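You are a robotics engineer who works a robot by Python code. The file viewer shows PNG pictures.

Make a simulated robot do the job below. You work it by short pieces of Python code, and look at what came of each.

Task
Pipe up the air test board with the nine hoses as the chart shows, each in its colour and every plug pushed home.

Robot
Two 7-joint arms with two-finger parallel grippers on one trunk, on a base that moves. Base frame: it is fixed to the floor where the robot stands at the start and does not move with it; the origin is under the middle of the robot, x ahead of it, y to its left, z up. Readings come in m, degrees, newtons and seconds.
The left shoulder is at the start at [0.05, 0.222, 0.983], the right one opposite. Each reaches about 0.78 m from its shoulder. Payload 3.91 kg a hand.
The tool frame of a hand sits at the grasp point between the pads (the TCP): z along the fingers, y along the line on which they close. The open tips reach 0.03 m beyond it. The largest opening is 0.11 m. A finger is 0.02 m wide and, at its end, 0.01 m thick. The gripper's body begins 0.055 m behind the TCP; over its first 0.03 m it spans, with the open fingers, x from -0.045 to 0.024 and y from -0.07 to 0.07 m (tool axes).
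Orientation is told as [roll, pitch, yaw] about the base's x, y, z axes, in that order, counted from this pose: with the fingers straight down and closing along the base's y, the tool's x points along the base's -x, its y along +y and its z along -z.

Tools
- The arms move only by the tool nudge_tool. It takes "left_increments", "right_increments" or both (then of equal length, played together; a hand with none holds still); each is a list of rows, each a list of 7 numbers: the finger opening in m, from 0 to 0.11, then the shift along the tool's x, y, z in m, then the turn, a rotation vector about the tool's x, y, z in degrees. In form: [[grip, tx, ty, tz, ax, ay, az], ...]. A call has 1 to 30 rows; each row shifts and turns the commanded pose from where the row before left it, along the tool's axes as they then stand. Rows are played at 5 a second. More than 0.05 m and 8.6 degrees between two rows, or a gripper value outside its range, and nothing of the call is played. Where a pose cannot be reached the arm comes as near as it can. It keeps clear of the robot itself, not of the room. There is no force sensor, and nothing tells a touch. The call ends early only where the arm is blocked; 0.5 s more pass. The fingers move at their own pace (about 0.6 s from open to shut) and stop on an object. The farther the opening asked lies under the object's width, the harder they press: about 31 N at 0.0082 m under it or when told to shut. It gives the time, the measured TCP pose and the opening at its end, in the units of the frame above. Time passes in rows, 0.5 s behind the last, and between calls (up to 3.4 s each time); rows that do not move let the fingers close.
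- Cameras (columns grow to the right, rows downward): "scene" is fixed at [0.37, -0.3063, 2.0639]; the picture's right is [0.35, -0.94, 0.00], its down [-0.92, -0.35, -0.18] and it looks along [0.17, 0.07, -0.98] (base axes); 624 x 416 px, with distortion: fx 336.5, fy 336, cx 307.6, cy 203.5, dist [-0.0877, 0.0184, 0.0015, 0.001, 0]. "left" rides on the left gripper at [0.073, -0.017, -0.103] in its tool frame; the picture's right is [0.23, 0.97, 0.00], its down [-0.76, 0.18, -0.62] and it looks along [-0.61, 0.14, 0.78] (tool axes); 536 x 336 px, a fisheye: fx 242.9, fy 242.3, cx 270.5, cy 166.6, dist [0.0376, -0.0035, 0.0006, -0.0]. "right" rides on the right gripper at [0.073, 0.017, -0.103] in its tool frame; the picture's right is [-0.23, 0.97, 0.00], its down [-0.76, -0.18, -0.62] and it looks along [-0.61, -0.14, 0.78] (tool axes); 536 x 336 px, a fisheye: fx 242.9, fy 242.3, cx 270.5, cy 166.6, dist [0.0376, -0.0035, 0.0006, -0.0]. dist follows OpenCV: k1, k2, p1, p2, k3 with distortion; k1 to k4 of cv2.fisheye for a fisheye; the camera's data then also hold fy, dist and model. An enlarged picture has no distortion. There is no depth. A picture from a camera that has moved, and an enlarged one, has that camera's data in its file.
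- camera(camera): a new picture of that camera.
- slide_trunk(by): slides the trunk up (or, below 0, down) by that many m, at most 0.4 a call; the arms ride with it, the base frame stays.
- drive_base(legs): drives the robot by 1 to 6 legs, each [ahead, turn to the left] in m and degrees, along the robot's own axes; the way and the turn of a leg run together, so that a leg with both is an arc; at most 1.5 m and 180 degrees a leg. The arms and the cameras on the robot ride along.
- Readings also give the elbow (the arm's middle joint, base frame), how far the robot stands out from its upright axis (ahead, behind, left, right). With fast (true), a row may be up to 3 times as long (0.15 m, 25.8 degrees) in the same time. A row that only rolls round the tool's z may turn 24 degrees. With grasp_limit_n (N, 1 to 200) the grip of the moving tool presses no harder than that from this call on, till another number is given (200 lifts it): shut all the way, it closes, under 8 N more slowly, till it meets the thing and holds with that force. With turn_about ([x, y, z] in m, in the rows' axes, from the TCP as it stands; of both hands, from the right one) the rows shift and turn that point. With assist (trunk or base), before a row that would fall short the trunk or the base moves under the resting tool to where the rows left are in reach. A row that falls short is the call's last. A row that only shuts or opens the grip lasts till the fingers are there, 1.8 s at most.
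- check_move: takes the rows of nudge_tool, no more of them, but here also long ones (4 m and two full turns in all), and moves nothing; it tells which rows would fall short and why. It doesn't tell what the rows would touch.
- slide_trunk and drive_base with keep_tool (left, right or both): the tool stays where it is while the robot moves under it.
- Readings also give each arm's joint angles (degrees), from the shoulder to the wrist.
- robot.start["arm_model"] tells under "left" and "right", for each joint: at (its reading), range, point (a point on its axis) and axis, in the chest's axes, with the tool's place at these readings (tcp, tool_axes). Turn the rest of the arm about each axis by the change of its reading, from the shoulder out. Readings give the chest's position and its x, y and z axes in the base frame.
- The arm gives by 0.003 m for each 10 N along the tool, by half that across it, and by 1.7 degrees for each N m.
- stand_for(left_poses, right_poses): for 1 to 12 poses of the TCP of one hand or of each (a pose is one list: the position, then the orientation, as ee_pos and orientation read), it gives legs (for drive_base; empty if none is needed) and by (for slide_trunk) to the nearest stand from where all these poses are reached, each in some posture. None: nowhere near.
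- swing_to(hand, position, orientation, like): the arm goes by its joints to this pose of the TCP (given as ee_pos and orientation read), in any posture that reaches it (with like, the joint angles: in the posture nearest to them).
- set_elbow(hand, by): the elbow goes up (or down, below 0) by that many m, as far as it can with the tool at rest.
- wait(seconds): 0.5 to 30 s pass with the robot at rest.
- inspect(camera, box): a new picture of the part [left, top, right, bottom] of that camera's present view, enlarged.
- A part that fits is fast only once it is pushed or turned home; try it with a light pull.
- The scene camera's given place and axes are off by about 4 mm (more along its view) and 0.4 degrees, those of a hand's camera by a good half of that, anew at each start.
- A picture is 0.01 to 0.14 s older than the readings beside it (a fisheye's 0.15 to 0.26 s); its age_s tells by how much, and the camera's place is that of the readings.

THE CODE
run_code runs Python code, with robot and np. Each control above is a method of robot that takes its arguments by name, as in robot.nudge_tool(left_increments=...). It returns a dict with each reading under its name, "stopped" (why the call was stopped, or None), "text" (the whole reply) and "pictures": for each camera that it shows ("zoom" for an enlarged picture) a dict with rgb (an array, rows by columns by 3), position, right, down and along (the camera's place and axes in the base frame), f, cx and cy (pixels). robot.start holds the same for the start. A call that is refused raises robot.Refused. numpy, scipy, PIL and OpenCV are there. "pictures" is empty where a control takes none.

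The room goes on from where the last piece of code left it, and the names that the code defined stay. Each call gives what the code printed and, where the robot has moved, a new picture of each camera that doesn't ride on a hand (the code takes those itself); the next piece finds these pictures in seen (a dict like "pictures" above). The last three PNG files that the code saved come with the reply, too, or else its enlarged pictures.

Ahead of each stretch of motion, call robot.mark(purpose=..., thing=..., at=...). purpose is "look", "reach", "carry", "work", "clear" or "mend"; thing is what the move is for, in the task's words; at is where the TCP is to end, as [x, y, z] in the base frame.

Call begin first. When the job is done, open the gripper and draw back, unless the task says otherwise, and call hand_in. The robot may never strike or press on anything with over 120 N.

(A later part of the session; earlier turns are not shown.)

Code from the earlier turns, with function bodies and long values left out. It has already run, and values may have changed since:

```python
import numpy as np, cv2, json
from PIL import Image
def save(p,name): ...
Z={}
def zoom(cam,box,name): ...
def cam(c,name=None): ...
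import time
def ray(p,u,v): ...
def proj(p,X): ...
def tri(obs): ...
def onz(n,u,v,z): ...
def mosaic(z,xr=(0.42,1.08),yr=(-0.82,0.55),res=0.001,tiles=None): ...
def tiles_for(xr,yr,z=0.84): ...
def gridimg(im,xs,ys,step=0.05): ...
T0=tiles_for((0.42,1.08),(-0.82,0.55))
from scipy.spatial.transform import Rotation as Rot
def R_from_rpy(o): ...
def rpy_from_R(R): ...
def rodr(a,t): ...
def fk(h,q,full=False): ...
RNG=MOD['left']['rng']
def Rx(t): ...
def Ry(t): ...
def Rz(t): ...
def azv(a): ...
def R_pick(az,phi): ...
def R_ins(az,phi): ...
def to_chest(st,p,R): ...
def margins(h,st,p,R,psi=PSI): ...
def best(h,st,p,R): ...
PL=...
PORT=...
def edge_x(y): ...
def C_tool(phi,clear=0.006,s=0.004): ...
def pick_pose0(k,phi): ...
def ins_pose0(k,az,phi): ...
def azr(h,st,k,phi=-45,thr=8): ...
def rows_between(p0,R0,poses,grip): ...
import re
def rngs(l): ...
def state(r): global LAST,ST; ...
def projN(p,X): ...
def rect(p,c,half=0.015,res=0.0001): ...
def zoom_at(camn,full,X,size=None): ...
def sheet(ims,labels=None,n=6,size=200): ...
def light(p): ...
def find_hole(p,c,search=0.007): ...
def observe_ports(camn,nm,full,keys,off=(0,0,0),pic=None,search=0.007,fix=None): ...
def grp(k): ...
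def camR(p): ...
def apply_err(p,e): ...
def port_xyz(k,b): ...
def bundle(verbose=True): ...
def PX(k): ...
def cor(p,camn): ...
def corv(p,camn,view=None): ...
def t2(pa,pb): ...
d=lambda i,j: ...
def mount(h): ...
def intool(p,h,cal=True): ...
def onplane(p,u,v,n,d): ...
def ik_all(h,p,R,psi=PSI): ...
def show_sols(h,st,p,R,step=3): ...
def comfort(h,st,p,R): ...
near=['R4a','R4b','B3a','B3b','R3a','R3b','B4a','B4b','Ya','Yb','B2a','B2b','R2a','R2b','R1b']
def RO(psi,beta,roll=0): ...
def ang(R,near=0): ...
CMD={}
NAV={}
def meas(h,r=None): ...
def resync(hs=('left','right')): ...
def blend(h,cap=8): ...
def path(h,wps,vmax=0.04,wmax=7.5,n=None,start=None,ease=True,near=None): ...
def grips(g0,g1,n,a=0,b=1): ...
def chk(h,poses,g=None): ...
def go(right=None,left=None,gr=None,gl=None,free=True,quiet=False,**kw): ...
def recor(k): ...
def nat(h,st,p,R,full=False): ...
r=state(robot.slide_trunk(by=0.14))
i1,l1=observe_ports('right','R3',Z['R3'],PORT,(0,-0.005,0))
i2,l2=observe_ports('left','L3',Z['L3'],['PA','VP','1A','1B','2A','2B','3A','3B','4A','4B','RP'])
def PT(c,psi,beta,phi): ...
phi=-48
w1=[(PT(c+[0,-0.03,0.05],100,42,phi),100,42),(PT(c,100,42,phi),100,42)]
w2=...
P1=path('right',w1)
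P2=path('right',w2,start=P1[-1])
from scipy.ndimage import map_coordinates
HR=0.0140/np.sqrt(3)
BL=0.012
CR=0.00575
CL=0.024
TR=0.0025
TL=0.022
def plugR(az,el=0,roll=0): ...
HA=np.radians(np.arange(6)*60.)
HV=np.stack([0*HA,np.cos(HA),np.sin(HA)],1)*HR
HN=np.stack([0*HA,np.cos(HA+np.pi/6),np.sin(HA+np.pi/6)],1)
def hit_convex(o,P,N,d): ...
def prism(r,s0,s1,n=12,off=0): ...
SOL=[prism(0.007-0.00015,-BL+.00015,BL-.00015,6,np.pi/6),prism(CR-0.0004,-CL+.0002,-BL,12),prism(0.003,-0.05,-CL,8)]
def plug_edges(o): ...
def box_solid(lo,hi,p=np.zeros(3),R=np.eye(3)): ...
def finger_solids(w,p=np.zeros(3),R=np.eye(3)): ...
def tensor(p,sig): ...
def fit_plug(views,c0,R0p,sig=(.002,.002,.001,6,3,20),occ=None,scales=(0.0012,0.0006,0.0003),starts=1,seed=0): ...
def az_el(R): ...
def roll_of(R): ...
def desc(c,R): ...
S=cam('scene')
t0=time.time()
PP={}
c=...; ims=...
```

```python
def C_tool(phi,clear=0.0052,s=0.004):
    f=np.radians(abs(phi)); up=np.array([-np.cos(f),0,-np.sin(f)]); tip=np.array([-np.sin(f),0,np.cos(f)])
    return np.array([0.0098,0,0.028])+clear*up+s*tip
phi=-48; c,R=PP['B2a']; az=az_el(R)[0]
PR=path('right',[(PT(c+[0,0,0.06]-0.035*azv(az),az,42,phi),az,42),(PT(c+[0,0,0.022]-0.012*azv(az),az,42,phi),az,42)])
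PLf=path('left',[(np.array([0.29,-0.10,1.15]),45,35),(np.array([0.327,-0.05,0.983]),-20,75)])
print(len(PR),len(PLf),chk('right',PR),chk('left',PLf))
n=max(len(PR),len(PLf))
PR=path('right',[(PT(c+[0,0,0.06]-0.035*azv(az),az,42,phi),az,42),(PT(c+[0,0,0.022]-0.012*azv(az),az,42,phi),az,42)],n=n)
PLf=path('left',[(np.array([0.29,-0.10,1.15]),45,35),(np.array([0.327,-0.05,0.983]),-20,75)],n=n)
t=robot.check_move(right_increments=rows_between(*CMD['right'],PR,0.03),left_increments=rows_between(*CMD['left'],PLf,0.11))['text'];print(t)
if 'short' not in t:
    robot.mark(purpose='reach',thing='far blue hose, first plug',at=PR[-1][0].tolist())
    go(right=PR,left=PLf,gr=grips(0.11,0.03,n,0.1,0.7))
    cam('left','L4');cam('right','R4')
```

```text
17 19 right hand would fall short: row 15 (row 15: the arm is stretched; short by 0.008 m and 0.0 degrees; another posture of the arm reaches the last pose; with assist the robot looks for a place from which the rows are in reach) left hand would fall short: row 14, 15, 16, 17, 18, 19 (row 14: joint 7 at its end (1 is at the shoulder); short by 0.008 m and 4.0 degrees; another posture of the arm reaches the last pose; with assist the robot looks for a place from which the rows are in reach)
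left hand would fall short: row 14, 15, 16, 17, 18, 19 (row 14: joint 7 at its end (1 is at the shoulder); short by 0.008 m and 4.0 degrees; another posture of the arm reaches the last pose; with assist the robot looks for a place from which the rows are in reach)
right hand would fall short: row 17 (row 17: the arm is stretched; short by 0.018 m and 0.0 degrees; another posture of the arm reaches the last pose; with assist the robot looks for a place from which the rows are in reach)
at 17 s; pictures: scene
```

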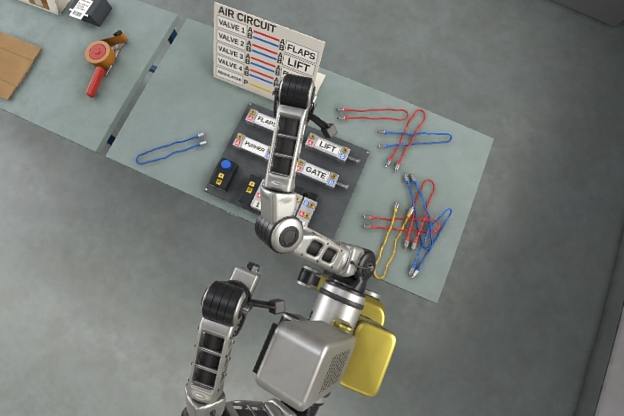

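```python
def qcost(Q):
    m=np.minimum(Q-RNG[:,0],RNG[:,1]-Q); m[...,3]=np.minimum(Q[...,3]-14,144-Q[...,3])
    c=(np.clip(18-m,0,None)**2).sum(-1)*0.15+np.clip(18-np.abs(Q[...,1]-90),0,None)**2*0.15+np.clip(12-np.abs(Q[...,5]),0,None)**2*0.1
    return np.where(m.min(-1)<0,1e6,c),m.min(-1)
def dp(h,st,poses,q0=None):
    prev=None;back=[];Qs=[];Ms=[]
    for p,R in poses:
        Q,m=margins(h,st,p,R)
        if Q is None: return 1e9,None,-99
        Q=Q.reshape(-1,7);m=m.ravel();ok=m>0
        if not ok.any(): return 1e9,None,-99
        Q=Q[ok];c,mm=qcost(Q)
        if prev is None: tot=c+(0 if q0 is None else ((Q-np.array(q0))**2).sum(-1)*0.1);back.append(None)
        else:
            D=((Q[:,None]-Qs[-1][None])**2).sum(-1);D=D*0.1+(D>900)*D+prev[None];b=D.argmin(1);tot=D.min(1)+c;back.append(b)
        prev=tot;Qs.append(Q);Ms.append(mm)
    i=prev.argmin();best_=prev[i];out=[];mn=99
    for k in range(len(Qs)-1,-1,-1):
        out.append(Qs[k][i]);mn=min(mn,Ms[k][i])
        if k: i=back[k][i]
    return best_,np.array(out[::-1]),mn
def wrap(a): return (a+180)%360-180
def carry_wps(c,az,port,psi2,phi,zh=0.05):
    b=90-abs(phi); T=PX(port)+[0,0,BL]
    mid=(np.asarray(c)+T)/2; mid[2]=0.97
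    return [(PT(c+np.array([0,0,0.07]),az,b-5,phi),az,b-5),(PT(mid,(az+psi2)/2,0,phi),(az+psi2)/2,0),(PT(T+[0,0,zh],psi2,phi+3,phi),psi2,phi+3),(PT(T,psi2,phi,phi),psi2,phi)]
def survey(h,st,c,az,port,phi,dpsi=range(-150,151,30),q0=None,show=True):
    out=[]
    for d in dpsi:
        s=(PT(c,az,90-abs(phi),phi),RO(az,90-abs(phi)))
        cost,Q,mn=dp(h,st,[s]+path(h,carry_wps(c,az,port,az+d,phi),start=s,near=az),q0)
        if cost<2e4: out.append((cost,d,Q,mn))
    out.sort(key=lambda o:o[0])
    if show:
        for cost,d,Q,mn in out[:show if show>1 else 3]: print('   dpsi %4d az_ins %4d cost %5d marg %2d'%(d,wrap(az+d+180),cost,mn),Q[0].round().astype(int),Q[-1].round().astype(int))
    return out
t0=time.time()
for st in ((0.225,-0.41,62,1.12),(0.215,-0.45,70,1.12),(0.22,-0.45,50,1.12)):
    print(st)
    for k,port in (('B2a','GB'),('B2b','4B'),('R2a','GA'),('R2b','4A')):
        print(' ',k,port); survey('right',st,PP[k][0],az_el(PP[k][1])[0],port,-50)
print(time.time()-t0)
```

```text
(0.225, -0.41, 62, 1.12)
  B2a GB
   dpsi -150 az_ins  131 cost   237 marg 15 [  85   49  121   43  -79  -96 -133] [ 114   15  125  105 -103  -96    5]
   dpsi -120 az_ins  161 cost   240 marg 14 [  85   49  121   43  -79  -96 -133] [ 112   15  131   87 -123  -98   -1]
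   dpsi  -60 az_ins -138 cost   278 marg 12 [ 92  52 130  43  88  90  47] [103  -2 130  72  35 101 149]
  B2b 4B
   dpsi -150 az_ins  143 cost   393 marg 12 [ 107   53  132   57 -113  -88 -150] [ 117   -6  134  124 -100  -93   -5]
   dpsi -120 az_ins  173 cost   480 marg  8 [ 107   53  132   57 -113  -88 -150] [ 114  -10  136  108 -117  -95  -10]
   dpsi   30 az_ins  -36 cost   596 marg  0 [ 160  112 -146   57  106  -91  -95] [ 113   15 -133  118  104  -97    8]
  R2a GA
   dpsi  150 az_ins  138 cost   276 marg 13 [ 96  48 132  47  46 101  -9] [ 109    4  131   86   85   97 -156]
   dpsi  120 az_ins  108 cost   325 marg 12 [ 96  48 132  47  46 101  -9] [ 114   -2  132  109  106   87 -151]
   dpsi   90 az_ins   78 cost   396 marg  5 [  15   80  -25   47  112 -110 -145] [ -14   73    4  127   50  -45 -154]
  R2b 4A
   dpsi -150 az_ins -157 cost   757 marg  3 [   8   86  -32   49  121 -106 -153] [-62 129  35 104 153 -74  57]
   dpsi  -90 az_ins  -97 cost  2131 marg  5 [   8   86  -32   49  121 -106 -153] [ 108   26 -132   97  134  -97   32]
   dpsi  -30 az_ins  -37 cost  2164 marg  2 [   8   86  -32   49  121 -106 -153] [ 113    8 -130  116  110  -97   13]
(0.215, -0.45, 70, 1.12)
  B2a GB
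   dpsi -150 az_ins  131 cost   246 marg 16 [  83   57  123   41  -78  -95 -131] [ 115   21  122  104 -102  -96    6]
   dpsi -120 az_ins  161 cost   248 marg 16 [  83   57  123   41  -78  -95 -131] [ 116   25  131   86 -126  -96    3]
   dpsi  -30 az_ins -108 cost   287 marg 14 [ 94  61 133  41  83  88  49] [104  -6 131  76  23  90 134]
  B2b 4B
   dpsi -150 az_ins  143 cost   300 marg 13 [ 139   71  133   56 -145  -75 -138] [ 120    4  133  123 -101  -89   -3]
   dpsi -120 az_ins  173 cost   312 marg 13 [ 139   71  133   56 -145  -75 -138] [ 114   -2  132  106 -116  -95   -8]
   dpsi  -90 az_ins -156 cost   405 marg 10 [ 139   71  133   56 -145  -75 -138] [ 111   -8  135   94 -131  -97  -16]
  R2a GA
   dpsi  150 az_ins  138 cost   258 marg 13 [ 96  55 131  45  46 102  -7] [ 109   12  129   84   86   97 -155]
   dpsi  120 az_ins  108 cost   281 marg 13 [ 96  55 131  45  46 102  -7] [ 117    7  132  108  103   83 -151]
   dpsi   90 az_ins   78 cost   386 marg 13 [ -5  89 -27  45 -46 102  30] [  16   99  -41  126 -145   26   61]
  R2b 4A
   dpsi -150 az_ins -157 cost   650 marg  7 [  30   93  -72   47  138 -100 -158] [-59 123  29 102 153 -75  56]
   dpsi  150 az_ins  142 cost   684 marg  1 [ 30  93 -72  47 -42 100  22] [ 26 104 -55 131 -38  33 -84]
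   dpsi -120 az_ins -127 cost   800 marg  0 [  30   93  -72   47  138 -100 -158] [-66 139  35  94 148 -88  41]
(0.22, -0.45, 50, 1.12)
  B2a GB
   dpsi   60 az_ins  -18 cost   196 marg 12 [ 64  59 -66  27 123 -79 -93] [ 110   25 -132  112   72  -97  -26]
   dpsi   90 az_ins   11 cost   223 marg 11 [  75   59 -100   27  -32   75   83] [ 102   44 -124  131 -140   97  131]
   dpsi   30 az_ins  -48 cost   234 marg 12 [ 73  59 -93  27 143 -75 -96] [ 108   17 -134   90   95 -101  -18]
  B2b 4B
   dpsi   60 az_ins   -6 cost   233 marg 17 [ 60  70 -71  48 130 -78 -97] [ 112    2 -128  117   82  -96  -14]
   dpsi   30 az_ins  -36 cost   280 marg 13 [  84   70 -112   48  150  -73 -103] [ 112   -3 -131   97  104  -98   -8]
   dpsi   90 az_ins   23 cost   323 marg  5 [ 66  71 -81  48 135 -76 -98] [ 107   16 -127  136   52  -99  -29]
  R2a GA
   dpsi   90 az_ins   78 cost   245 marg 10 [  85   54 -127   28  146 -104 -151] [  90   61 -107  112   48  -31 -133]
   dpsi   60 az_ins   48 cost   257 marg 10 [  85   54 -127   28  146 -104 -151] [  90   49 -108  117   29  -65  -90]
   dpsi  120 az_ins  108 cost   270 marg 10 [  83   54 -121   28  -39  105   30] [  94   59 -112   93  -49   30  -52]
  R2b 4A
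   dpsi  150 az_ins  142 cost   365 marg 11 [  88   59 -130   35  -38  103   25] [  90   66 -108  118  -52   42  -66]
   dpsi    0 az_ins   -7 cost   511 marg 10 [  88   59 -130   35  142 -103 -155] [ 112   -5 -125  115   88  -98   -9]
   dpsi  120 az_ins  112 cost   553 marg  3 [  88   59 -130   35  -38  103   25] [  92   74 -114  137 -112   24    7]
2.0563952922821045
at 17 s; pictures: none, as the robot has not moved
```

```python
def brief(out,n=4): return ' ; '.join('az%4d c%4d m%2d j3%4d/%4d j6%4d'%(wrap(az+d+180),cost,mn,Q[0][2],Q[-1][2],Q[0][5]) for cost,d,Q,mn in out[:n])
for st in ((0.228,-0.43,52,1.12),(0.228,-0.43,52,1.18),(0.228,-0.36,52,1.12),(0.228,-0.43,35,1.16)):
    print(st)
    for k,port in (('B2a','GB'),('B2b','4B'),('R2a','GA'),('R2b','4A'),('R1b','LA'),('R4b','3A'),('R4a','PA'),('B3a','3B'),('B3b','PB'),('B4a','2B'),('B4b','LB'),('R3a','1A'),('R3b','FA'),('Ya','VP')):
        az=PL[k][2]; print(' ',k,port,brief(survey('right',st,recor(k),az,port,-50,show=0),3))
```

```text
(0.228, -0.43, 52, 1.12)
  B2a GB az -20 c 229 m12 j3 -79/-134 j6 -71 ; az 130 c 253 m15 j3 131/ 131 j6 -86 ; az -50 c 268 m11 j3 -98/-135 j6 -69
  B2b 4B az  -5 c 387 m 9 j3-125/-131 j6 -71 ; az -35 c 446 m 9 j3-125/-131 j6 -71 ; az 145 c 509 m 5 j3  -4/  36 j6 -93
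  R2a GA az  82 c 238 m11 j3-131/-107 j6-101 ; az  52 c 256 m11 j3-131/-109 j6-101 ; az 112 c 277 m10 j3-131/-103 j6 101
  R2b 4A az 145 c 869 m 4 j3-126/ -76 j6 102 ; az  -5 c3153 m 0 j3 -81/-125 j6-109 ; az-155 c4847 m 0 j3 -81/-103 j6-109
  R1b LA 
  R4b 3A 
  R4a PA az  75 c 661 m 0 j3-123/-112 j6  47 ; az  45 c3102 m 0 j3  50/ -93 j6 -70
  B3a 3B az   5 c 337 m11 j3-121/-128 j6 -40 ; az -55 c 393 m11 j3-121/-135 j6 -40 ; az -25 c 467 m 0 j3-121/-130 j6 -40
  B3b PB az  12 c 340 m 9 j3-118/-121 j6 -39 ; az -18 c 400 m11 j3-117/-125 j6 -35 ; az 102 c 567 m10 j3-114/ -73 j6 -27
  B4a 2B 
  B4b LB 
  R3a 1A 
  R3b FA az  55 c 667 m 7 j3-111/-115 j6 -88
  Ya VP 
(0.228, -0.43, 52, 1.18)
  B2a GB az -20 c 265 m11 j3 -53/-131 j6 -75 ; az  10 c 300 m 9 j3 -80/-122 j6 -72 ; az -50 c 303 m11 j3 -60/-132 j6 -74
  B2b 4B az  -5 c 392 m14 j3 -38/-132 j6 -80 ; az -35 c 481 m13 j3 -38/-129 j6 -80 ; az 175 c 519 m 9 j3   1/ -74 j6 -93
  R2a GA az  82 c 283 m 8 j3 -98/ -89 j6 104 ; az  52 c 299 m 8 j3 -98/ -91 j6-104 ; az 112 c 323 m 8 j3 -98/ -85 j6 104
  R2b 4A az 145 c 760 m 3 j3 -61/ -22 j6 109 ; az-155 c1152 m 1 j3 -54/ -97 j6-110 ; az  -5 c2135 m 5 j3 -67/-130 j6-108
  R1b LA 
  R4b 3A 
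  R4a PA az  75 c 535 m 3 j3-140/-113 j6  43 ; az  45 c 762 m 3 j3  40/ -85 j6 -75
  B3a 3B az   5 c 369 m10 j3-135/-131 j6 -35 ; az -25 c 391 m11 j3-135/-131 j6 -31 ; az 155 c 405 m11 j3-135/ -83 j6 -31
  B3b PB az  12 c 445 m13 j3-129/-101 j6 -18 ; az -18 c 494 m10 j3-130/-114 j6 -22 ; az 102 c 515 m12 j3-130/-107 j6 -26
  B4a 2B 
  B4b LB 
  R3a 1A 
  R3b FA 
  Ya VP 
(0.228, -0.36, 52, 1.12)
  B2a GB az 130 c 247 m15 j3 128/ 128 j6 -92 ; az 160 c 257 m12 j3 132/ 134 j6 -90 ; az-170 c 310 m 9 j3 132/ 133 j6 -90
  B2b 4B az 145 c 482 m14 j3 -16/   3 j6 -88 ; az 175 c 521 m 6 j3 -16/  32 j6 -88 ; az-155 c 650 m 1 j3 -33/  34 j6 -84
  R2a GA az 142 c 399 m 9 j3 135/ 134 j6 103 ; az 112 c 494 m 9 j3 135/ 134 j6 103 ; az  22 c 612 m 5 j3-132/ -95 j6-102
  R2b 4A az 145 c1733 m 0 j3 130/ 143 j6-103 ; az-155 c11320 m 0 j3 -81/  34 j6-110 ; az -95 c11951 m 0 j3 -81/-129 j6-110
  R1b LA 
  R4b 3A 
  R4a PA az  45 c 628 m 2 j3-116/ -93 j6 -46 ; az  75 c 635 m 2 j3-116/ -85 j6  46 ; az  15 c 701 m 2 j3-116/-125 j6 -46
  B3a 3B az -25 c 483 m 7 j3-115/-131 j6 -27 ; az 125 c 491 m 9 j3-111/  12 j6 -14 ; az -55 c 531 m 7 j3-115/-133 j6 -27
  B3b PB az -18 c 381 m 5 j3-114/-130 j6 -38 ; az  12 c 527 m 5 j3-114/-119 j6 -38 ; az 132 c 590 m 3 j3-114/ -93 j6 -42
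  B4a 2B 
  B4b LB az  75 c 588 m 1 j3  88/ 130 j6  44 ; az 105 c 615 m 0 j3  88/ 130 j6  44 ; az  45 c 729 m 1 j3  88/ 132 j6  44
  R3a 1A 
  R3b FA az  85 c 728 m 1 j3-110/ -54 j6  82 ; az  55 c 825 m 1 j3-110/ -73 j6  82 ; az  25 c3194 m 1 j3-110/ -86 j6  82
  Ya VP 
(0.228, -0.43, 35, 1.16)
  B2a GB 
  B2b 4B 
  R2a GA 
  R2b 4A 
  R1b LA 
  R4b 3A az  15 c 549 m 1 j3-134/-119 j6  29 ; az  45 c 648 m 1 j3  16/-112 j6 -66 ; az  75 c 691 m 2 j3  16/-106 j6 -66
  R4a PA 
  B3a 3B az   5 c 372 m13 j3  16/-119 j6 -51 ; az 155 c 510 m 6 j3-131/-114 j6  27 ; az -25 c 510 m 2 j3  16/-124 j6 -51
  B3b PB az  12 c 449 m 9 j3  23/ -98 j6 -50 ; az 102 c 593 m 9 j3  23/ -77 j6 -50 ; az  72 c 680 m 3 j3 -97/ -56 j6  17
  B4a 2B 
  B4b LB az  15 c 568 m 1 j3-127/-119 j6 -84 ; az  45 c 594 m 1 j3-127/-105 j6 -84 ; az -15 c 697 m 1 j3-129/-130 j6 -89
  R3a 1A az  63 c 680 m 7 j3  -6/ -95 j6 -73 ; az  33 c 713 m 7 j3  -6/-103 j6 -73 ; az 123 c 722 m 7 j3  -6/ -71 j6  73
  R3b FA 
  Ya VP
at 17 s; pictures: none, as the robot has not moved
```

```python
def c2w(p,st=None):
    st=st or ST; return Rz(np.array(np.radians(st[2])))@np.asarray(p,float)+[st[0],st[1],0]
for z in (0.81,0.76):
    out=[]
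    for t in (-0.08,-0.04,0,0.04,0.08,0.12):
        nrm=azv(-55);tn=azv(35);ds=np.arange(0.27,0.09,-0.008); psi=88+125; Rr=RO(psi,55)
        poses=[(c2w([0.35,-0.4,1.05]),RO(88+60,30)),(c2w(t*tn+0.3*nrm+[0,0,z+0.03]),Rr)]+[(c2w(t*tn+d*nrm+[0,0,z])-0.028*Rr[:,2],Rr) for d in ds]
        tx=robot.check_move(right_increments=rows_between(*CMD['right'],poses,0.0))['text']
        m=re.search(r'\(row (\d+): ([^;]*);',tx)
        out.append('%.2f:%s'%(t,('%.3f %s'%(ds[int(m.group(1))-3],m.group(2)[-22:]) if int(m.group(1))>2 else 'r%s %s'%(m.group(1),m.group(2))) if m else 'free'))
    print(z,out)
_=zoom('scene',[270,230,420,330],'gap')
```

```text
0.81 ["-0.08:0.182  meet the robot's body", "-0.04:0.158  meet the robot's body", '0.00:0.182 (1 is at the shoulder)', '0.04:0.206 (1 is at the shoulder)', '0.08:0.230 (1 is at the shoulder)', '0.12:0.254 (1 is at the shoulder)']
0.76 ["-0.08:0.182  meet the robot's body", "-0.04:0.158  meet the robot's body", '0.00:0.182 (1 is at the shoulder)', '0.04:0.206 (1 is at the shoulder)', '0.08:0.222 (1 is at the shoulder)', '0.12:0.246 (1 is at the shoulder)']
gap 1357.6 157.5 -107.4 (414, 624, 3)
at 17 s; pictures: scene, gap.png
```

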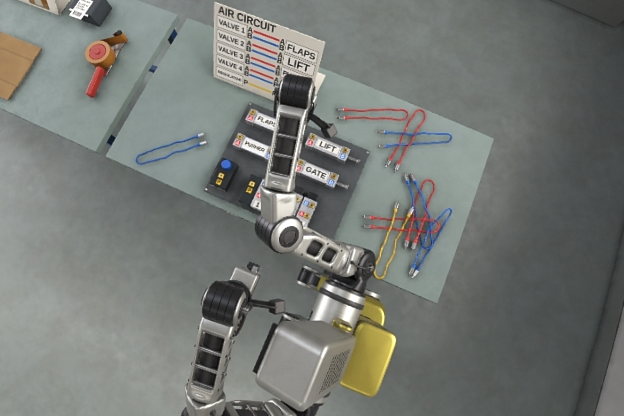

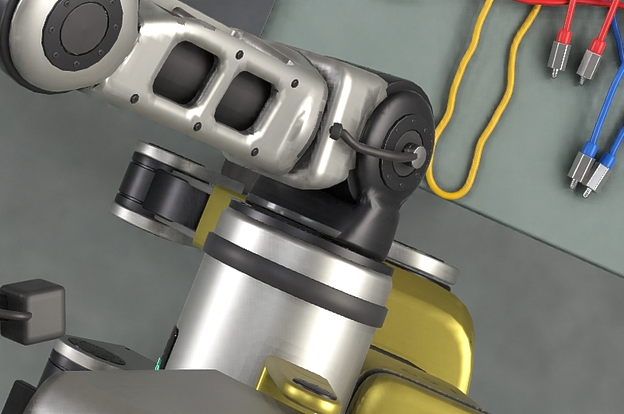

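```python
robot.mark(purpose='reach',thing='far blue hose, first plug',at=[0.78,-0.44,1.28])
r=state(robot.drive_base(legs=[[0.012,-34],[0.034,0]])); print(r['text']); resync()
Z['R5']=cam('right','R5'); Z['L5']=cam('left','L5')
i1,l1=observe_ports('right','R5',Z['R5'],PORT,(0,-0.005,0))
i2,l2=observe_ports('left','L5',Z['L5'],PORT)
Image.fromarray(sheet(i1+i2,l1+l2,10,130)).save('a.png'); bundle()
for k,port in (('B2a','GB'),('B2b','4B'),('R2a','GA'),('R2b','4A'),('R2b','GA'),('R2a','4A')):
    print(' ',k,port); survey('right',ST,PP[k][0],az_el(PP[k][1])[0],port,-50,show=4)
```

```text
time: 19.6
left_ee_pos: [0.4317, -0.2402, 1.3014]
left_orientation: [-0.1, 0.0, 54.2]
left_gripper_width: 0.1098
left_joint angles: [140.8, -0.9, -77.2, 65.9, -43.4, 115.6, -95.9]
left_elbow: [0.206, -0.1255, 1.3548]
right_ee_pos: [0.7862, -0.4448, 1.2817]
right_orientation: [0.0, 0.0, 54.0]
right_gripper_width: 0.1101
right_joint angles: [135.2, -5.8, 78.3, 71.0, 48.6, 115.5, 100.1]
right_elbow: [0.5494, -0.3496, 1.3352]
trunk travel left (down, up): [-0.363, 0.119]
robot x, y, heading: [0.2288, -0.4338, 53.9]
stands out: [0.362, 0.293, 0.293, 0.529]
chest position: [0.2272, -0.4313, 1.121]
chest axes: [[0.5875, 0.8092, -0.0006], [-0.8092, 0.5875, 0.0], [0.0004, 0.0005, 1.0]]
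scene S 18 rms 0.16 [0. 0. 0.]
right R2 15 rms 0.58 [-0.6889  1.33    0.8793]
left L2 9 rms 0.41 [-0.385  -0.3443  0.3503]
left L0 7 rms 0.26 [-0.5702  0.2296  0.4881]
right R3 15 rms 0.59 [ 0.1437 -0.0503  0.593 ]
left L3 10 rms 0.5 [ 0.5025  0.6458 -0.3584]
right R5 15 rms 0.44 [ 0.3307 -0.6839 -0.6176]
left L5 15 rms 0.52 [ 0.1211 -0.7018 -0.9555]
board [ 0.5458 -0.076   0.8831 -0.0509 -0.      0.      0.    ] sd [0.7621 0.7514 1.1977 1.73   0.1521 0.1289 0.0946]
scene [ 0.5043 -0.2146 -3.1787  0.8987  2.2662 -3.6261] sd [1.8023 1.9019 1.3578 1.5552 1.4613 1.7349]
left [-0.9188 -0.4574 -1.2339 -1.7174 -0.0523  1.7594] sd [0.7356 0.9432 1.0576 0.7978 1.2702 1.5089]
right [-0.5478  1.3956  2.6119 -2.9607  0.5963 -0.0903] sd [0.8071 1.0264 1.1434 0.7146 1.2685 1.4797]
  B2a GB
   dpsi -150 az_ins  131 cost   249 marg 15 [  91   40  131   40  -90  -88 -128] [112   2 131 100 -98 -96  13]
   dpsi   60 az_ins  -18 cost   270 marg 11 [ 72  72 -96  40 147 -70 -96] [ 112   30 -135  120   72  -98  -20]
   dpsi -120 az_ins  161 cost   275 marg  9 [  91   40  131   40  -90  -88 -128] [ 107    3  133   79 -114 -103    6]
   dpsi   30 az_ins  -48 cost   307 marg 10 [ 72  72 -96  40 147 -70 -96] [ 111   23 -136   99   95 -100  -12]
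  B2b 4B
   dpsi -150 az_ins  143 cost   457 marg  9 [ 16  64   3  56  98 -92 -90] [-57 111  32 117 150 -40  91]
   dpsi   60 az_ins   -6 cost   494 marg  9 [ 17  70 -11  56 111 -85 -92] [ 113    5 -129  124   84  -97   -7]
   dpsi   30 az_ins  -36 cost   539 marg 10 [  97   79 -129   56  154  -70 -106] [ 113    2 -132  105  106  -96   -2]
   dpsi -120 az_ins  173 cost   603 marg  1 [ 16  64   3  56  98 -92 -90] [-65 130  36  98 161 -64  65]
  R2a GA
   dpsi   90 az_ins   78 cost   260 marg 12 [  93   66 -134   42  145  -99 -150] [  90   70 -108  119   43  -33 -130]
   dpsi   60 az_ins   48 cost   262 marg 11 [  89   67 -126   42  141 -100 -148] [  83   58 -101  124   26  -70  -92]
   dpsi  120 az_ins  108 cost   282 marg 11 [  93   66 -134   42  -35   99   30] [  88   70 -104  101  -60   31  -45]
   dpsi   30 az_ins   18 cost   286 marg 11 [  89   67 -126   42  141 -100 -148] [  85   40 -101  114   34  -98  -67]
  R2b 4A
   dpsi  -90 az_ins  -97 cost  1329 marg  0 [  67   74  -87   46  120 -107 -148] [ 105    9 -131   81  138 -101   25]
   dpsi  150 az_ins  142 cost  1347 marg  2 [  92   71 -129   46  -43  100   27] [ 55  76 -70 125 -64  48 -59]
   dpsi -120 az_ins -127 cost  2173 marg  2 [  67   74  -87   46  120 -107 -148] [  98   26 -120   82  140  -99   47]
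   dpsi -150 az_ins -157 cost  3263 marg  0 [  67   74  -87   46  120 -107 -148] [  88   44 -104   91  137  -88   71]
  R2b GA
   dpsi   90 az_ins   82 cost   348 marg  8 [  92   71 -129   46  -43  100   27] [  77   72  -93  117 -127   32   34]
   dpsi   60 az_ins   52 cost   350 marg  9 [  92   71 -129   46  137 -100 -153] [  82   60 -100  124   26  -65  -96]
   dpsi   30 az_ins   22 cost   396 marg  9 [  92   71 -129   46  137 -100 -153] [  84   42 -102  116   32  -95  -70]
   dpsi  120 az_ins  112 cost   401 marg  7 [  92   71 -129   46  -43  100   27] [ 77  69 -90  98 -60  38 -50]
  R2a 4A
   dpsi    0 az_ins  -11 cost   767 marg  0 [  93   66 -134   42  145  -99 -150] [ 116   -5 -128  119   96  -93   -2]
   dpsi  150 az_ins  138 cost   790 marg  6 [  93   66 -134   42  -35   99   30] [ 107   75 -129  127  -53   34  -64]
   dpsi   30 az_ins   18 cost   833 marg  1 [  89   67 -126   42  141 -100 -148] [ 114    0 -128  137   71  -96   -8]
   dpsi -150 az_ins -161 cost  2412 marg  1 [  61   69  -72   42  114 -108 -142] [  88   46 -104   93  137  -86   73]
at 20 s; pictures: scene, R5.png, L5.png, a.png
```

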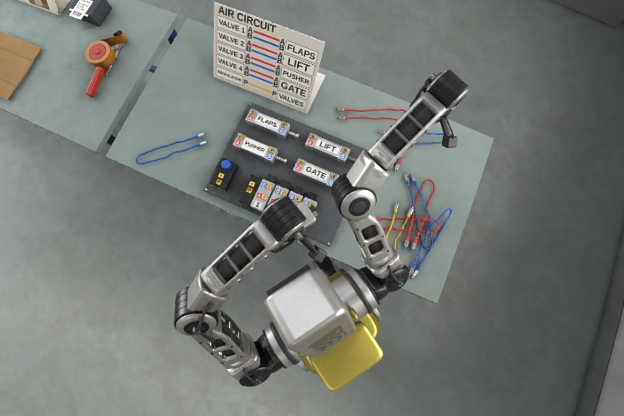

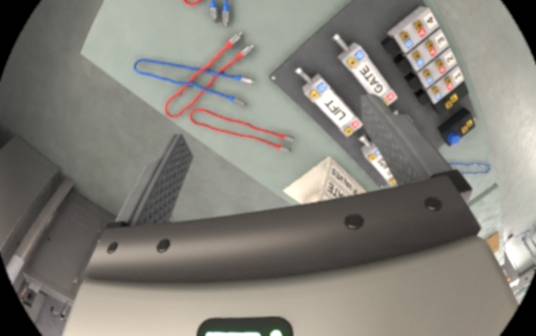

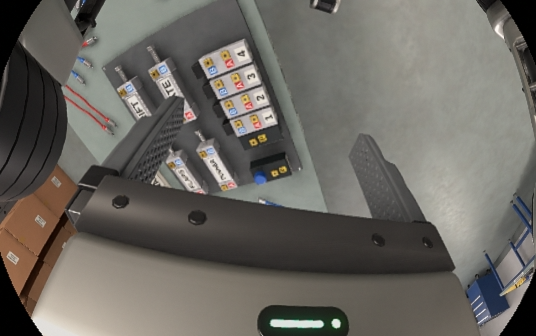

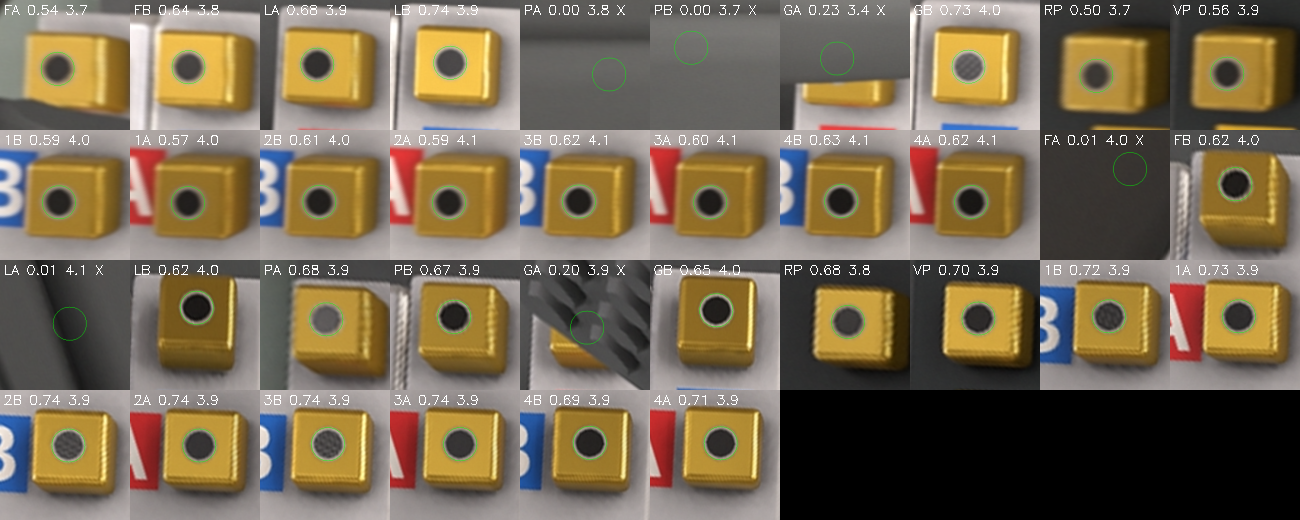

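```python
def obs_pose(camp,psi,beta=75):
    R=RO(psi,beta); return np.asarray(camp,float)-R@mount('left')['position'],R
for camp,psi in (([0.36,0.10,0.94],-50),([0.33,0.06,0.94],-40),([0.30,0.05,0.94],-30)):
    p,R=obs_pose(camp,psi); print(camp,p); show_sols('left',ST,p,R,step=6)
phi=-50; c,R=PP['B2a']; az=az_el(R)[0]
PR=path('right',[(PT(c+[0,0,0.06]-0.02*azv(az),az,38,phi),az,38),(PT(c,az,40,phi),az,40)])
print(chk('right',PR))
for d in (-150,-90,-60,-30,0,30,60):
    P2=path('right',carry_wps(c,az,'GB',az+d,phi),start=PR[-1]); cost,Q,mn=dp('right',ST,PR+P2,LAST['right_joint angles'])
    print(d,int(cost),mn,None if Q is None else (Q[0].round(),Q[len(PR)-1].round(),Q[-1].round()),chk('right',PR+P2)[:150])
```

```text
[0.36, 0.1, 0.94] [0.4492 0.0202 0.9841]
0 60 [ 59  34 -52  71 133 -81 -79] m 31 elbow [0.09 0.01 1.  ]
0 90 [ 79  40 -89  71 161 -71 -94] m 3 elbow [0.08 0.03 1.08]
1 60 [ 59  34 -52  71 -47  81 101] m 34 elbow [0.09 0.01 1.  ]
1 90 [ 79  40 -89  71 -19  71  86] m 43 elbow [0.08 0.03 1.08]
1 120 [ 100   35 -126   71   11   70   68] m 20 elbow [0.1  0.03 1.15]
[0.33, 0.06, 0.94] [ 0.4317 -0.0031  0.9841]
0 90 [ 77  51 -88  90 159 -53 -89] m 5 elbow [0.02 0.03 1.08]
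0 120 [ 106   44 -131   90 -164  -52 -116] m 0 elbow [0.05 0.03 1.17]
1 90 [ 77  51 -88  90 -21  53  91] m 53 elbow [0.02 0.03 1.08]
1 120 [ 106   44 -131   90   16   52   64] m 15 elbow [0.05 0.03 1.17]
[0.3, 0.05, 0.94] [0.4111 0.0055 0.9841]
0 90 [ 74  59 -86 100 157 -43 -85] m 7 elbow [-0.02  0.01  1.08]
0 120 [ 111   50 -136  100 -158  -42 -120] m 5 elbow [0.01 0.02 1.18]
1 90 [ 74  59 -86 100 -23  43  95] m 44 elbow [-0.02  0.01  1.08]
1 120 [ 111   50 -136  100   22   42   60] m 10 elbow [0.01 0.02 1.18]
every row is in reach
-150 11916 12.073057791882718 (array([ 149.,   -6.,  102.,   73., -146., -102.,  -71.]), array([  92.,   41.,  135.,   40.,  -95.,  -86., -127.]), array([112.,   2., 131., 100., -98., -96.,  13.])) right hand would fall short: row 25, 26, 27, 28, 29, 30 (row 25: joint 6, 7 at its end (1 is at the shoulder); short by 0.012 m and 9.0 degrees; anoth
-90 12041 4.554847154042761 (array([ 149.,   -6.,  102.,   73., -146., -102.,  -71.]), array([  92.,   41.,  135.,   40.,  -95.,  -86., -127.]), array([ 102.,    0.,  135.,   62., -130., -109.,   -4.])) every row is in reach
-60 616 5.0079956122445 (array([137.,  -6.,  84.,  73.,  48., 110., 100.]), array([ 91.,  40., 131.,  40.,  90.,  88.,  52.]), array([100.,  -7., 136.,  55.,  35., 109., 160.])) every row is in reach
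-30 743 0.9349979009091065 (array([137.,  -6.,  84.,  73.,  48., 110., 100.]), array([ 91.,  40., 131.,  40.,  90.,  88.,  52.]), array([101., -20., 134.,  62.,  24.,  99., 139.])) right hand would fall short: row 24, 25, 26, 27, 28, 29, 30 (row 24: the arm would meet the other arm; short by 0.012 m and 4.0 degrees; another postu
0 13227 0.35606856752316673 (array([ 146.,   -6.,   97.,   73., -142., -104.,  -74.]), array([  60.,   34.,   73.,   40.,  -12., -108., -111.]), array([ 106.,   23., -135.,   78.,  111., -107.,   -5.])) right hand would fall short: row 23, 24, 25, 26, 27, 28, 29, 30 (row 23: the arm would meet the robot's body; short by 0.006 m and 2.0 degrees; anothe
30 9530 1.3036250327826053 (array([  3., 137.,   7.,  73., -45., 108., 171.]), array([ 41.,  67., -34.,  40., -68.,  80.,  92.]), array([ 111.,   23., -136.,   99.,  -85.,  100.,  168.])) right hand would fall short: row 23, 24, 25, 26, 27, 28, 29, 30 (row 23: the arm would meet the robot's body; short by 0.025 m and 7.0 degrees; anothe
60 9387 1.3036250327826053 (array([  3., 137.,   7.,  73., -45., 108., 171.]), array([ 41.,  67., -34.,  40., -68.,  80.,  92.]), array([ 109.,   33., -131.,  120., -111.,  103.,  158.])) right hand would fall short: row 23, 24, 25, 26, 27, 28, 29, 30 (row 23: the arm would meet the other arm; short by 0.019 m and 6.0 degrees; another p
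at 20 s; pictures: scene
```

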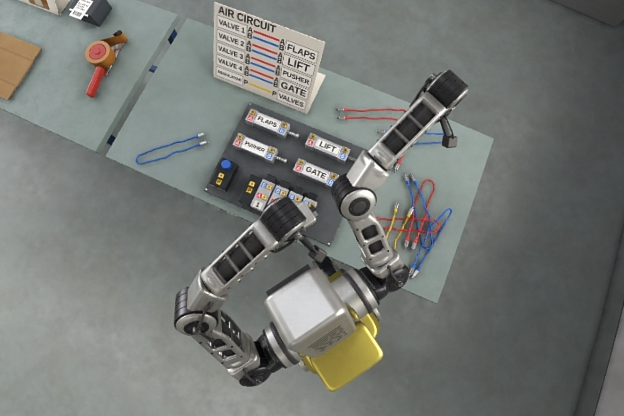

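```python
def fkw(h,q,st=None):
    st=st or ST;B=Rz(np.array(np.radians(st[2])));o=np.array([st[0],st[1],st[3]]);p,R,P,A=fk(h,q,True);return B@p+o,B@R,P@B.T+o
def nearest(h,p,R,like,st=None):
    Q,m=margins(h,st or ST,p,R);Q=Q.reshape(-1,7)[m.ravel()>0];return Q[((Q-np.array(like))**2).sum(1).argmin()]
def swing_preview(h,q1,q0=None,n=9):
    q0=np.array(LAST[h+'_joint angles'] if q0 is None else q0)
    for t in np.linspace(0,1,n):
        p,R,P=fkw(h,q0+(q1-q0)*t);print('  tcp',p.round(2),'z',R[:,2].round(1),'elb',P[3].round(2),'wr',P[5].round(2))
pLo,RLo=obs_pose([0.34,0.08,0.94],-44); qL=nearest('left',pLo,RLo,[77,51,-88,90,-21,53,91]);print(qL.round());swing_preview('left',qL)
pR=PT(c+[0,0,0.085]-0.02*azv(az),az,40,phi);qR=nearest('right',pR,RO(az,40),[72,68,-96,40,147,-70,-96]);print(qR.round());swing_preview('right',qR)
```

```text
[ 78.  47. -88.  82. -20.  61.  89.]
  tcp [ 0.43 -0.24  1.3 ] z [ 0. -0. -1.] elb [ 0.21 -0.13  1.35] wr [ 0.43 -0.24  1.49]
  tcp [ 0.45 -0.21  1.28] z [ 0.  -0.2 -1. ] elb [ 0.2  -0.08  1.33] wr [ 0.44 -0.17  1.47]
  tcp [ 0.46 -0.18  1.25] z [ 0.1 -0.4 -0.9] elb [ 0.19 -0.05  1.29] wr [ 0.44 -0.1   1.43]
  tcp [ 0.47 -0.14  1.22] z [ 0.2 -0.6 -0.8] elb [ 0.18 -0.01  1.26] wr [ 0.44 -0.03  1.38]
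  tcp [ 0.47 -0.11  1.19] z [ 0.2 -0.7 -0.7] elb [0.16 0.01 1.22] wr [0.43 0.03 1.31]
  tcp [ 0.48 -0.08  1.15] z [ 0.4 -0.8 -0.5] elb [0.13 0.03 1.18] wr [0.41 0.07 1.25]
  tcp [ 0.47 -0.04  1.1 ] z [ 0.5 -0.8 -0.4] elb [0.1  0.03 1.14] wr [0.38 0.11 1.18]
  tcp [ 0.46 -0.01  1.04] z [ 0.6 -0.7 -0.3] elb [0.07 0.04 1.1 ] wr [0.35 0.13 1.1 ]
  tcp [0.44 0.01 0.98] z [ 0.7 -0.7 -0.3] elb [0.04 0.03 1.08] wr [0.3  0.14 1.03]
[ 81.  79. -87.  45. 133. -80. -86.]
  tcp [ 0.79 -0.45  1.28] z [ 0.  0. -1.] elb [ 0.55 -0.35  1.34] wr [ 0.79 -0.45  1.47]
  tcp [ 0.87 -0.57  1.33] z [ 0.4 -0.4 -0.8] elb [ 0.6  -0.37  1.31] wr [ 0.79 -0.5   1.49]
  tcp [ 0.9  -0.66  1.45] z [ 0.6 -0.7 -0.3] elb [ 0.65 -0.39  1.28] wr [ 0.78 -0.52  1.51]
  tcp [ 0.88 -0.64  1.58] z [ 0.5 -0.8  0.4] elb [ 0.68 -0.42  1.25] wr [ 0.79 -0.49  1.51]
  tcp [ 0.89 -0.5   1.65] z [ 0.4 -0.3  0.9] elb [ 0.71 -0.45  1.21] wr [ 0.82 -0.44  1.48]
  tcp [ 0.95 -0.33  1.57] z [0.4 0.4 0.8] elb [ 0.73 -0.49  1.18] wr [ 0.87 -0.41  1.42]
  tcp [ 1.01 -0.24  1.37] z [0.4 0.9 0.3] elb [ 0.73 -0.53  1.15] wr [ 0.93 -0.4   1.32]
  tcp [ 1.03 -0.28  1.12] z [ 0.3  0.9 -0.4] elb [ 0.73 -0.58  1.12] wr [ 0.98 -0.45  1.2 ]
  tcp [ 0.97 -0.43  0.94] z [-0.1  0.6 -0.8] elb [ 0.72 -0.63  1.11] wr [ 0.99 -0.55  1.08]
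at 20 s; pictures: none, as the robot has not moved
```

```python
def swing(h,p,R,like):
    r=state(robot.swing_to(hand=h,position=np.asarray(p).tolist(),orientation=rpy_from_R(R).tolist(),like=[float(v) for v in like]))
    pm,Rm=meas(h); print(h,'t',r['time'],r['stopped'],'err',((pm-p)*1e3).round(1),Rot.from_matrix(Rm@R.T).as_rotvec(degrees=True).round(2),'q',np.round(r[h+'_joint angles']).astype(int),'elb',np.round(r[h+'_elbow'],2),'chest %.3f'%r['chest position'][2],{k:r[k] for k in r if k not in robot.start})
    if np.linalg.norm(pm-p)<0.005: CMD[h]=(np.array(p,float),R);NAV[h]=8
    else: resync([h])
robot.mark(purpose='look',thing='ports, from the side',at=pLo.tolist())
swing('left',pLo,RLo,qL)
robot.mark(purpose='reach',thing='far blue hose, first plug',at=pR.tolist())
try: swing('right',pR,RO(az,40),qR)
except robot.Refused as e: print('refused',e)
cam('left','L6');cam('right','R6')
```

```text
left t 23.8 None err [ 0.6  0.2 -0.8] [-0.23 -0.06  0.02] q [ 79  47 -90  82 -19  61  89] elb [0.04 0.04 1.08] chest 1.119 {}
right t 32.2 None err [-0.8  0.5 -0.1] [ 0.11 -0.06 -0.13] q [ 74  79 -77  45 130 -81 -86] elb [ 0.71 -0.63  1.1 ] chest 1.122 {}
at 32 s; pictures: scene, L6.png, R6.png
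```

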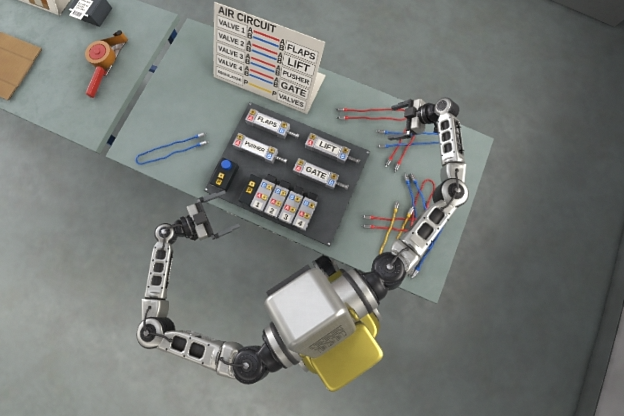

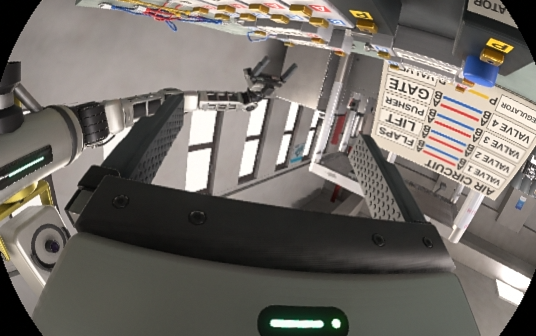

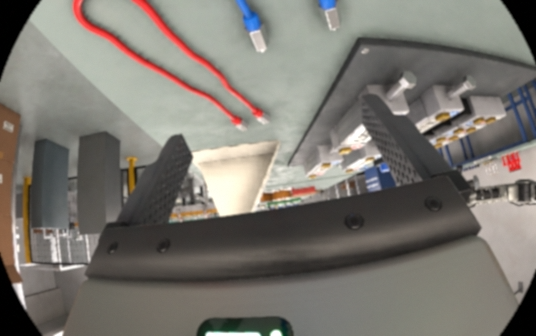

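```python
def campose(h,pose):
    p,R=pose;m=mount(h);return dict(position=p+R@m['position'],right=R@m['right'],down=R@m['down'],along=R@m['along'])
def at_cmd(p,h,pose=None):
    q=dict(p);q.update(campose(h,pose or CMD[h]));return cor(q,h)
def upright(im): return np.ascontiguousarray(im[::-1,::-1])
F=Z['R6']; ims=[]
for k in ('B2a','B2b'):
    c,R=PP[k]; z=zoom_at('right',F,c,80); Z['z'+k]=z
    for v in ([at_cmd(z,'right')],[at_cmd(z,'right'),cor(zoom_at('scene',S,c) if False else max(T0,key=lambda t:min(*(projN(t,c)),*(np.array([623,413])-projN(t,c)))),'scene')]):
        c1,R1,sc,vis=fit_plug(v,c,R,sig=(.002,.002,.0002 if len(v)==1 else .002,3,1,8),starts=3); print(k,desc(c1,R1),round(sc,2)); ims+=vis
Image.fromarray(sheet(ims,None,3,400)).save('a.png')
z=robot.inspect(camera='left',box=[200,0,380,130])['pictures']['zoom']; Image.fromarray(upright(z['rgb'])).save('b.png')
z=zoom_at('left',Z['L6'],PX('GB')+[0,0,0.01],50); Image.fromarray(upright(z['rgb'])).save('c.png')
for k in ('GB','GA','4A','4B','3A','2A','1A'): print(k,proj(cor(Z['L6'],'left'),PX(k)))
```

```text
B2a c [ 0.9631 -0.4005  0.83  ] az 102.2 el -0.5 roll -1 0.33
B2a c [ 0.963  -0.3968  0.8271] az 101.5 el -1.1 roll -3 0.28
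B2b c [ 0.9063 -0.4212  0.83  ] az 113.5 el -1.5 roll 1 0.31
B2b c [ 0.9051 -0.4185  0.8274] az 113.3 el -1.6 roll 1 0.24
GB [259.2818  37.358 ]
GA [316.2823  45.9326]
4A [199.5456  16.248 ]
4B [220.9623  22.2705]
3A [224.7108  15.6745]
2A [256.8652  16.2401]
1A [297.9678  19.0737]
at 32 s; pictures: a.png, b.png, c.png
```

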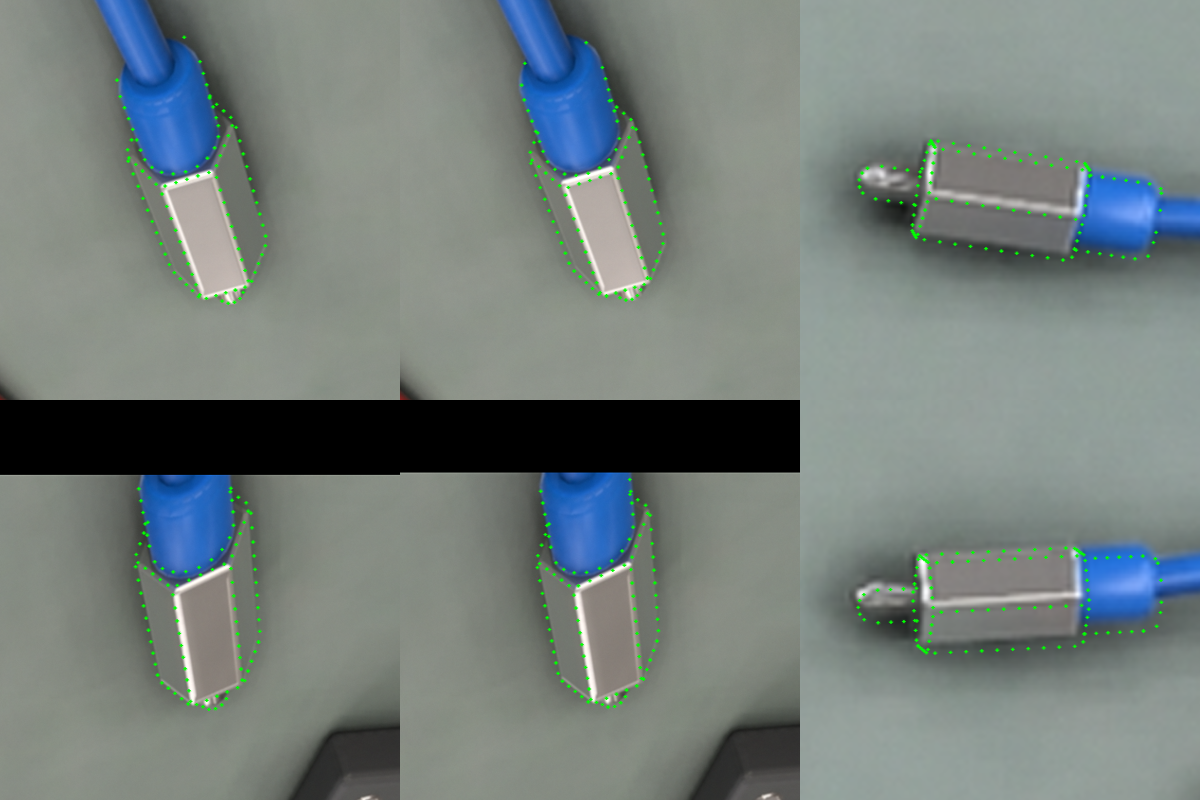

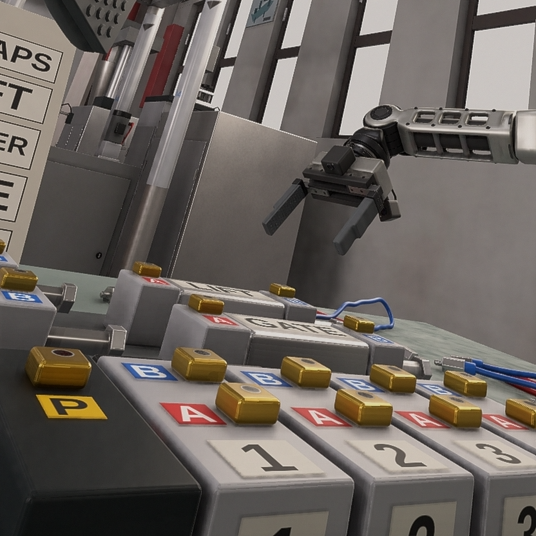

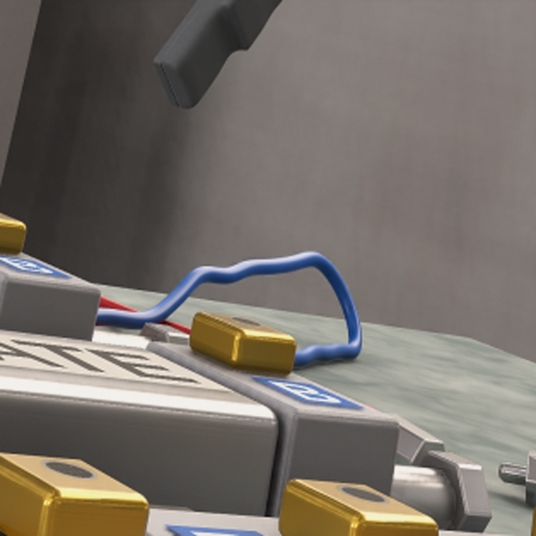

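```python
def set_dims(af,cr,tr=0.0025):
    global HR,CR,TR,HV,SOL,AF
    AF=af;HR=af/np.sqrt(3);CR=cr;TR=tr;HV=np.stack([0*HA,np.cos(HA),np.sin(HA)],1)*HR
    SOL=[prism(af/2-0.00015,-BL+.00015,BL-.00015,6,np.pi/6),prism(CR-0.0004,-CL+.0002,-BL,12),prism(0.003,-0.05,-CL,8)]
vA=[at_cmd(Z['zB2a'],'right')]; vR=[corv(Z['zr'],'right','R2')]
for af,cr in ((0.014,0.00575),(0.0135,0.0055),(0.013,0.0055),(0.013,0.00525),(0.0125,0.00525),(0.012,0.005)):
    set_dims(af,cr); o=[]
    for v,c0,az0 in ((vA,[0.963,-0.398,0.828],102),(vR,PP['R1a'][0],108),(vR,PP['R1b'][0],113)):
        c1,R1,sc,vis=fit_plug(v,c0,plugR(az0),sig=(.002,.002,.0005,3,1,8),starts=2,scales=(0.0006,0.0003,0.00015)); o.append(round(sc,3))
    print(af,cr,o,desc(c1,R1))
```

```text
0.014 0.00575 [np.float64(0.253), np.float64(0.242), np.float64(0.25)] c [ 0.9606 -0.23    0.8292] az 113.4 el -0.2 roll -4
0.0135 0.0055 [np.float64(0.257), np.float64(0.252), np.float64(0.254)] c [ 0.9606 -0.2301  0.8292] az 113.6 el -0.3 roll -4
0.013 0.0055 [np.float64(0.247), np.float64(0.257), np.float64(0.258)] c [ 0.9604 -0.2301  0.8292] az 113.8 el -0.2 roll -3
0.013 0.00525 [np.float64(0.226), np.float64(0.253), np.float64(0.257)] c [ 0.9604 -0.2301  0.8292] az 113.8 el -0.2 roll -3
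0.0125 0.00525 [np.float64(0.226), np.float64(0.25), np.float64(0.251)] c [ 0.9602 -0.2303  0.8292] az 114.0 el -0.2 roll -2
0.012 0.005 [np.float64(0.216), np.float64(0.238), np.float64(0.238)] c [ 0.96   -0.2304  0.8292] az 114.0 el -0.2 roll -2
at 32 s; pictures: none, as the robot has not moved
```

```python
set_dims(0.0132,0.0056)
c=np.array([0.963,-0.398,0.8285]);az=101.8;phi=-50
V6=at_cmd(Z['zB2a'],'right'); V6b=at_cmd(Z['zB2b'],'right'); POSE6=CMD['right']
P=path('right',[(PT(c+[0,0,0.022]-0.008*azv(az),az,40,phi),az,40)],vmax=0.02)
print(len(P),chk('right',P))
robot.mark(purpose='reach',thing='far blue hose, first plug',at=PT(c,az,40,phi).tolist())
go(right=P,gr=grips(0.11,0.028,len(P),0,0.6))
F=cam('right','R7'); z=zoom_at('right',F,c,90); Z['z7']=z; V7=at_cmd(z,'right')
occ=finger_solids(0.028,*CMD['right'])
c1,R1,sc,vis=fit_plug([V7],c,plugR(az),sig=(.002,.002,.0003,3,1,8),starts=3,occ=occ);print(desc(c1,R1),sc)
c2,R2,sc,vis2=fit_plug([V7,V6],c1,R1,sig=(.003,.002,.002,3,1,8),starts=4);print(desc(c2,R2),sc)
Image.fromarray(sheet(vis+vis2,None,3,400)).save('a.png')
_=zoom('right',[225,70,345,190],'f7')
```

```text
5 every row is in reach
!! None {"right joints allow a turn about the tool's z of": [270.0, -80.0]}
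right t=33.6 cmd [ 0.9676 -0.42    0.873 ] err mm [-0.8  0.9  0.2] deg [ 0.13 -0.13  0.07] w 0.0285 q [ 68  74 -83  39 139 -76 -94] elb [ 0.72 -0.61  1.09] chest 1.121
c [ 0.9628 -0.4006  0.8284] az 102.4 el 0.4 roll 0 0.3172415557839699
c [ 0.9625 -0.3965  0.8264] az 102.6 el 1.1 roll 0 0.3211641654993466
f7 1009.4 200.7 435.4 (536, 536, 3)
at 34 s; pictures: scene, R7.png, a.png, f7.png
```

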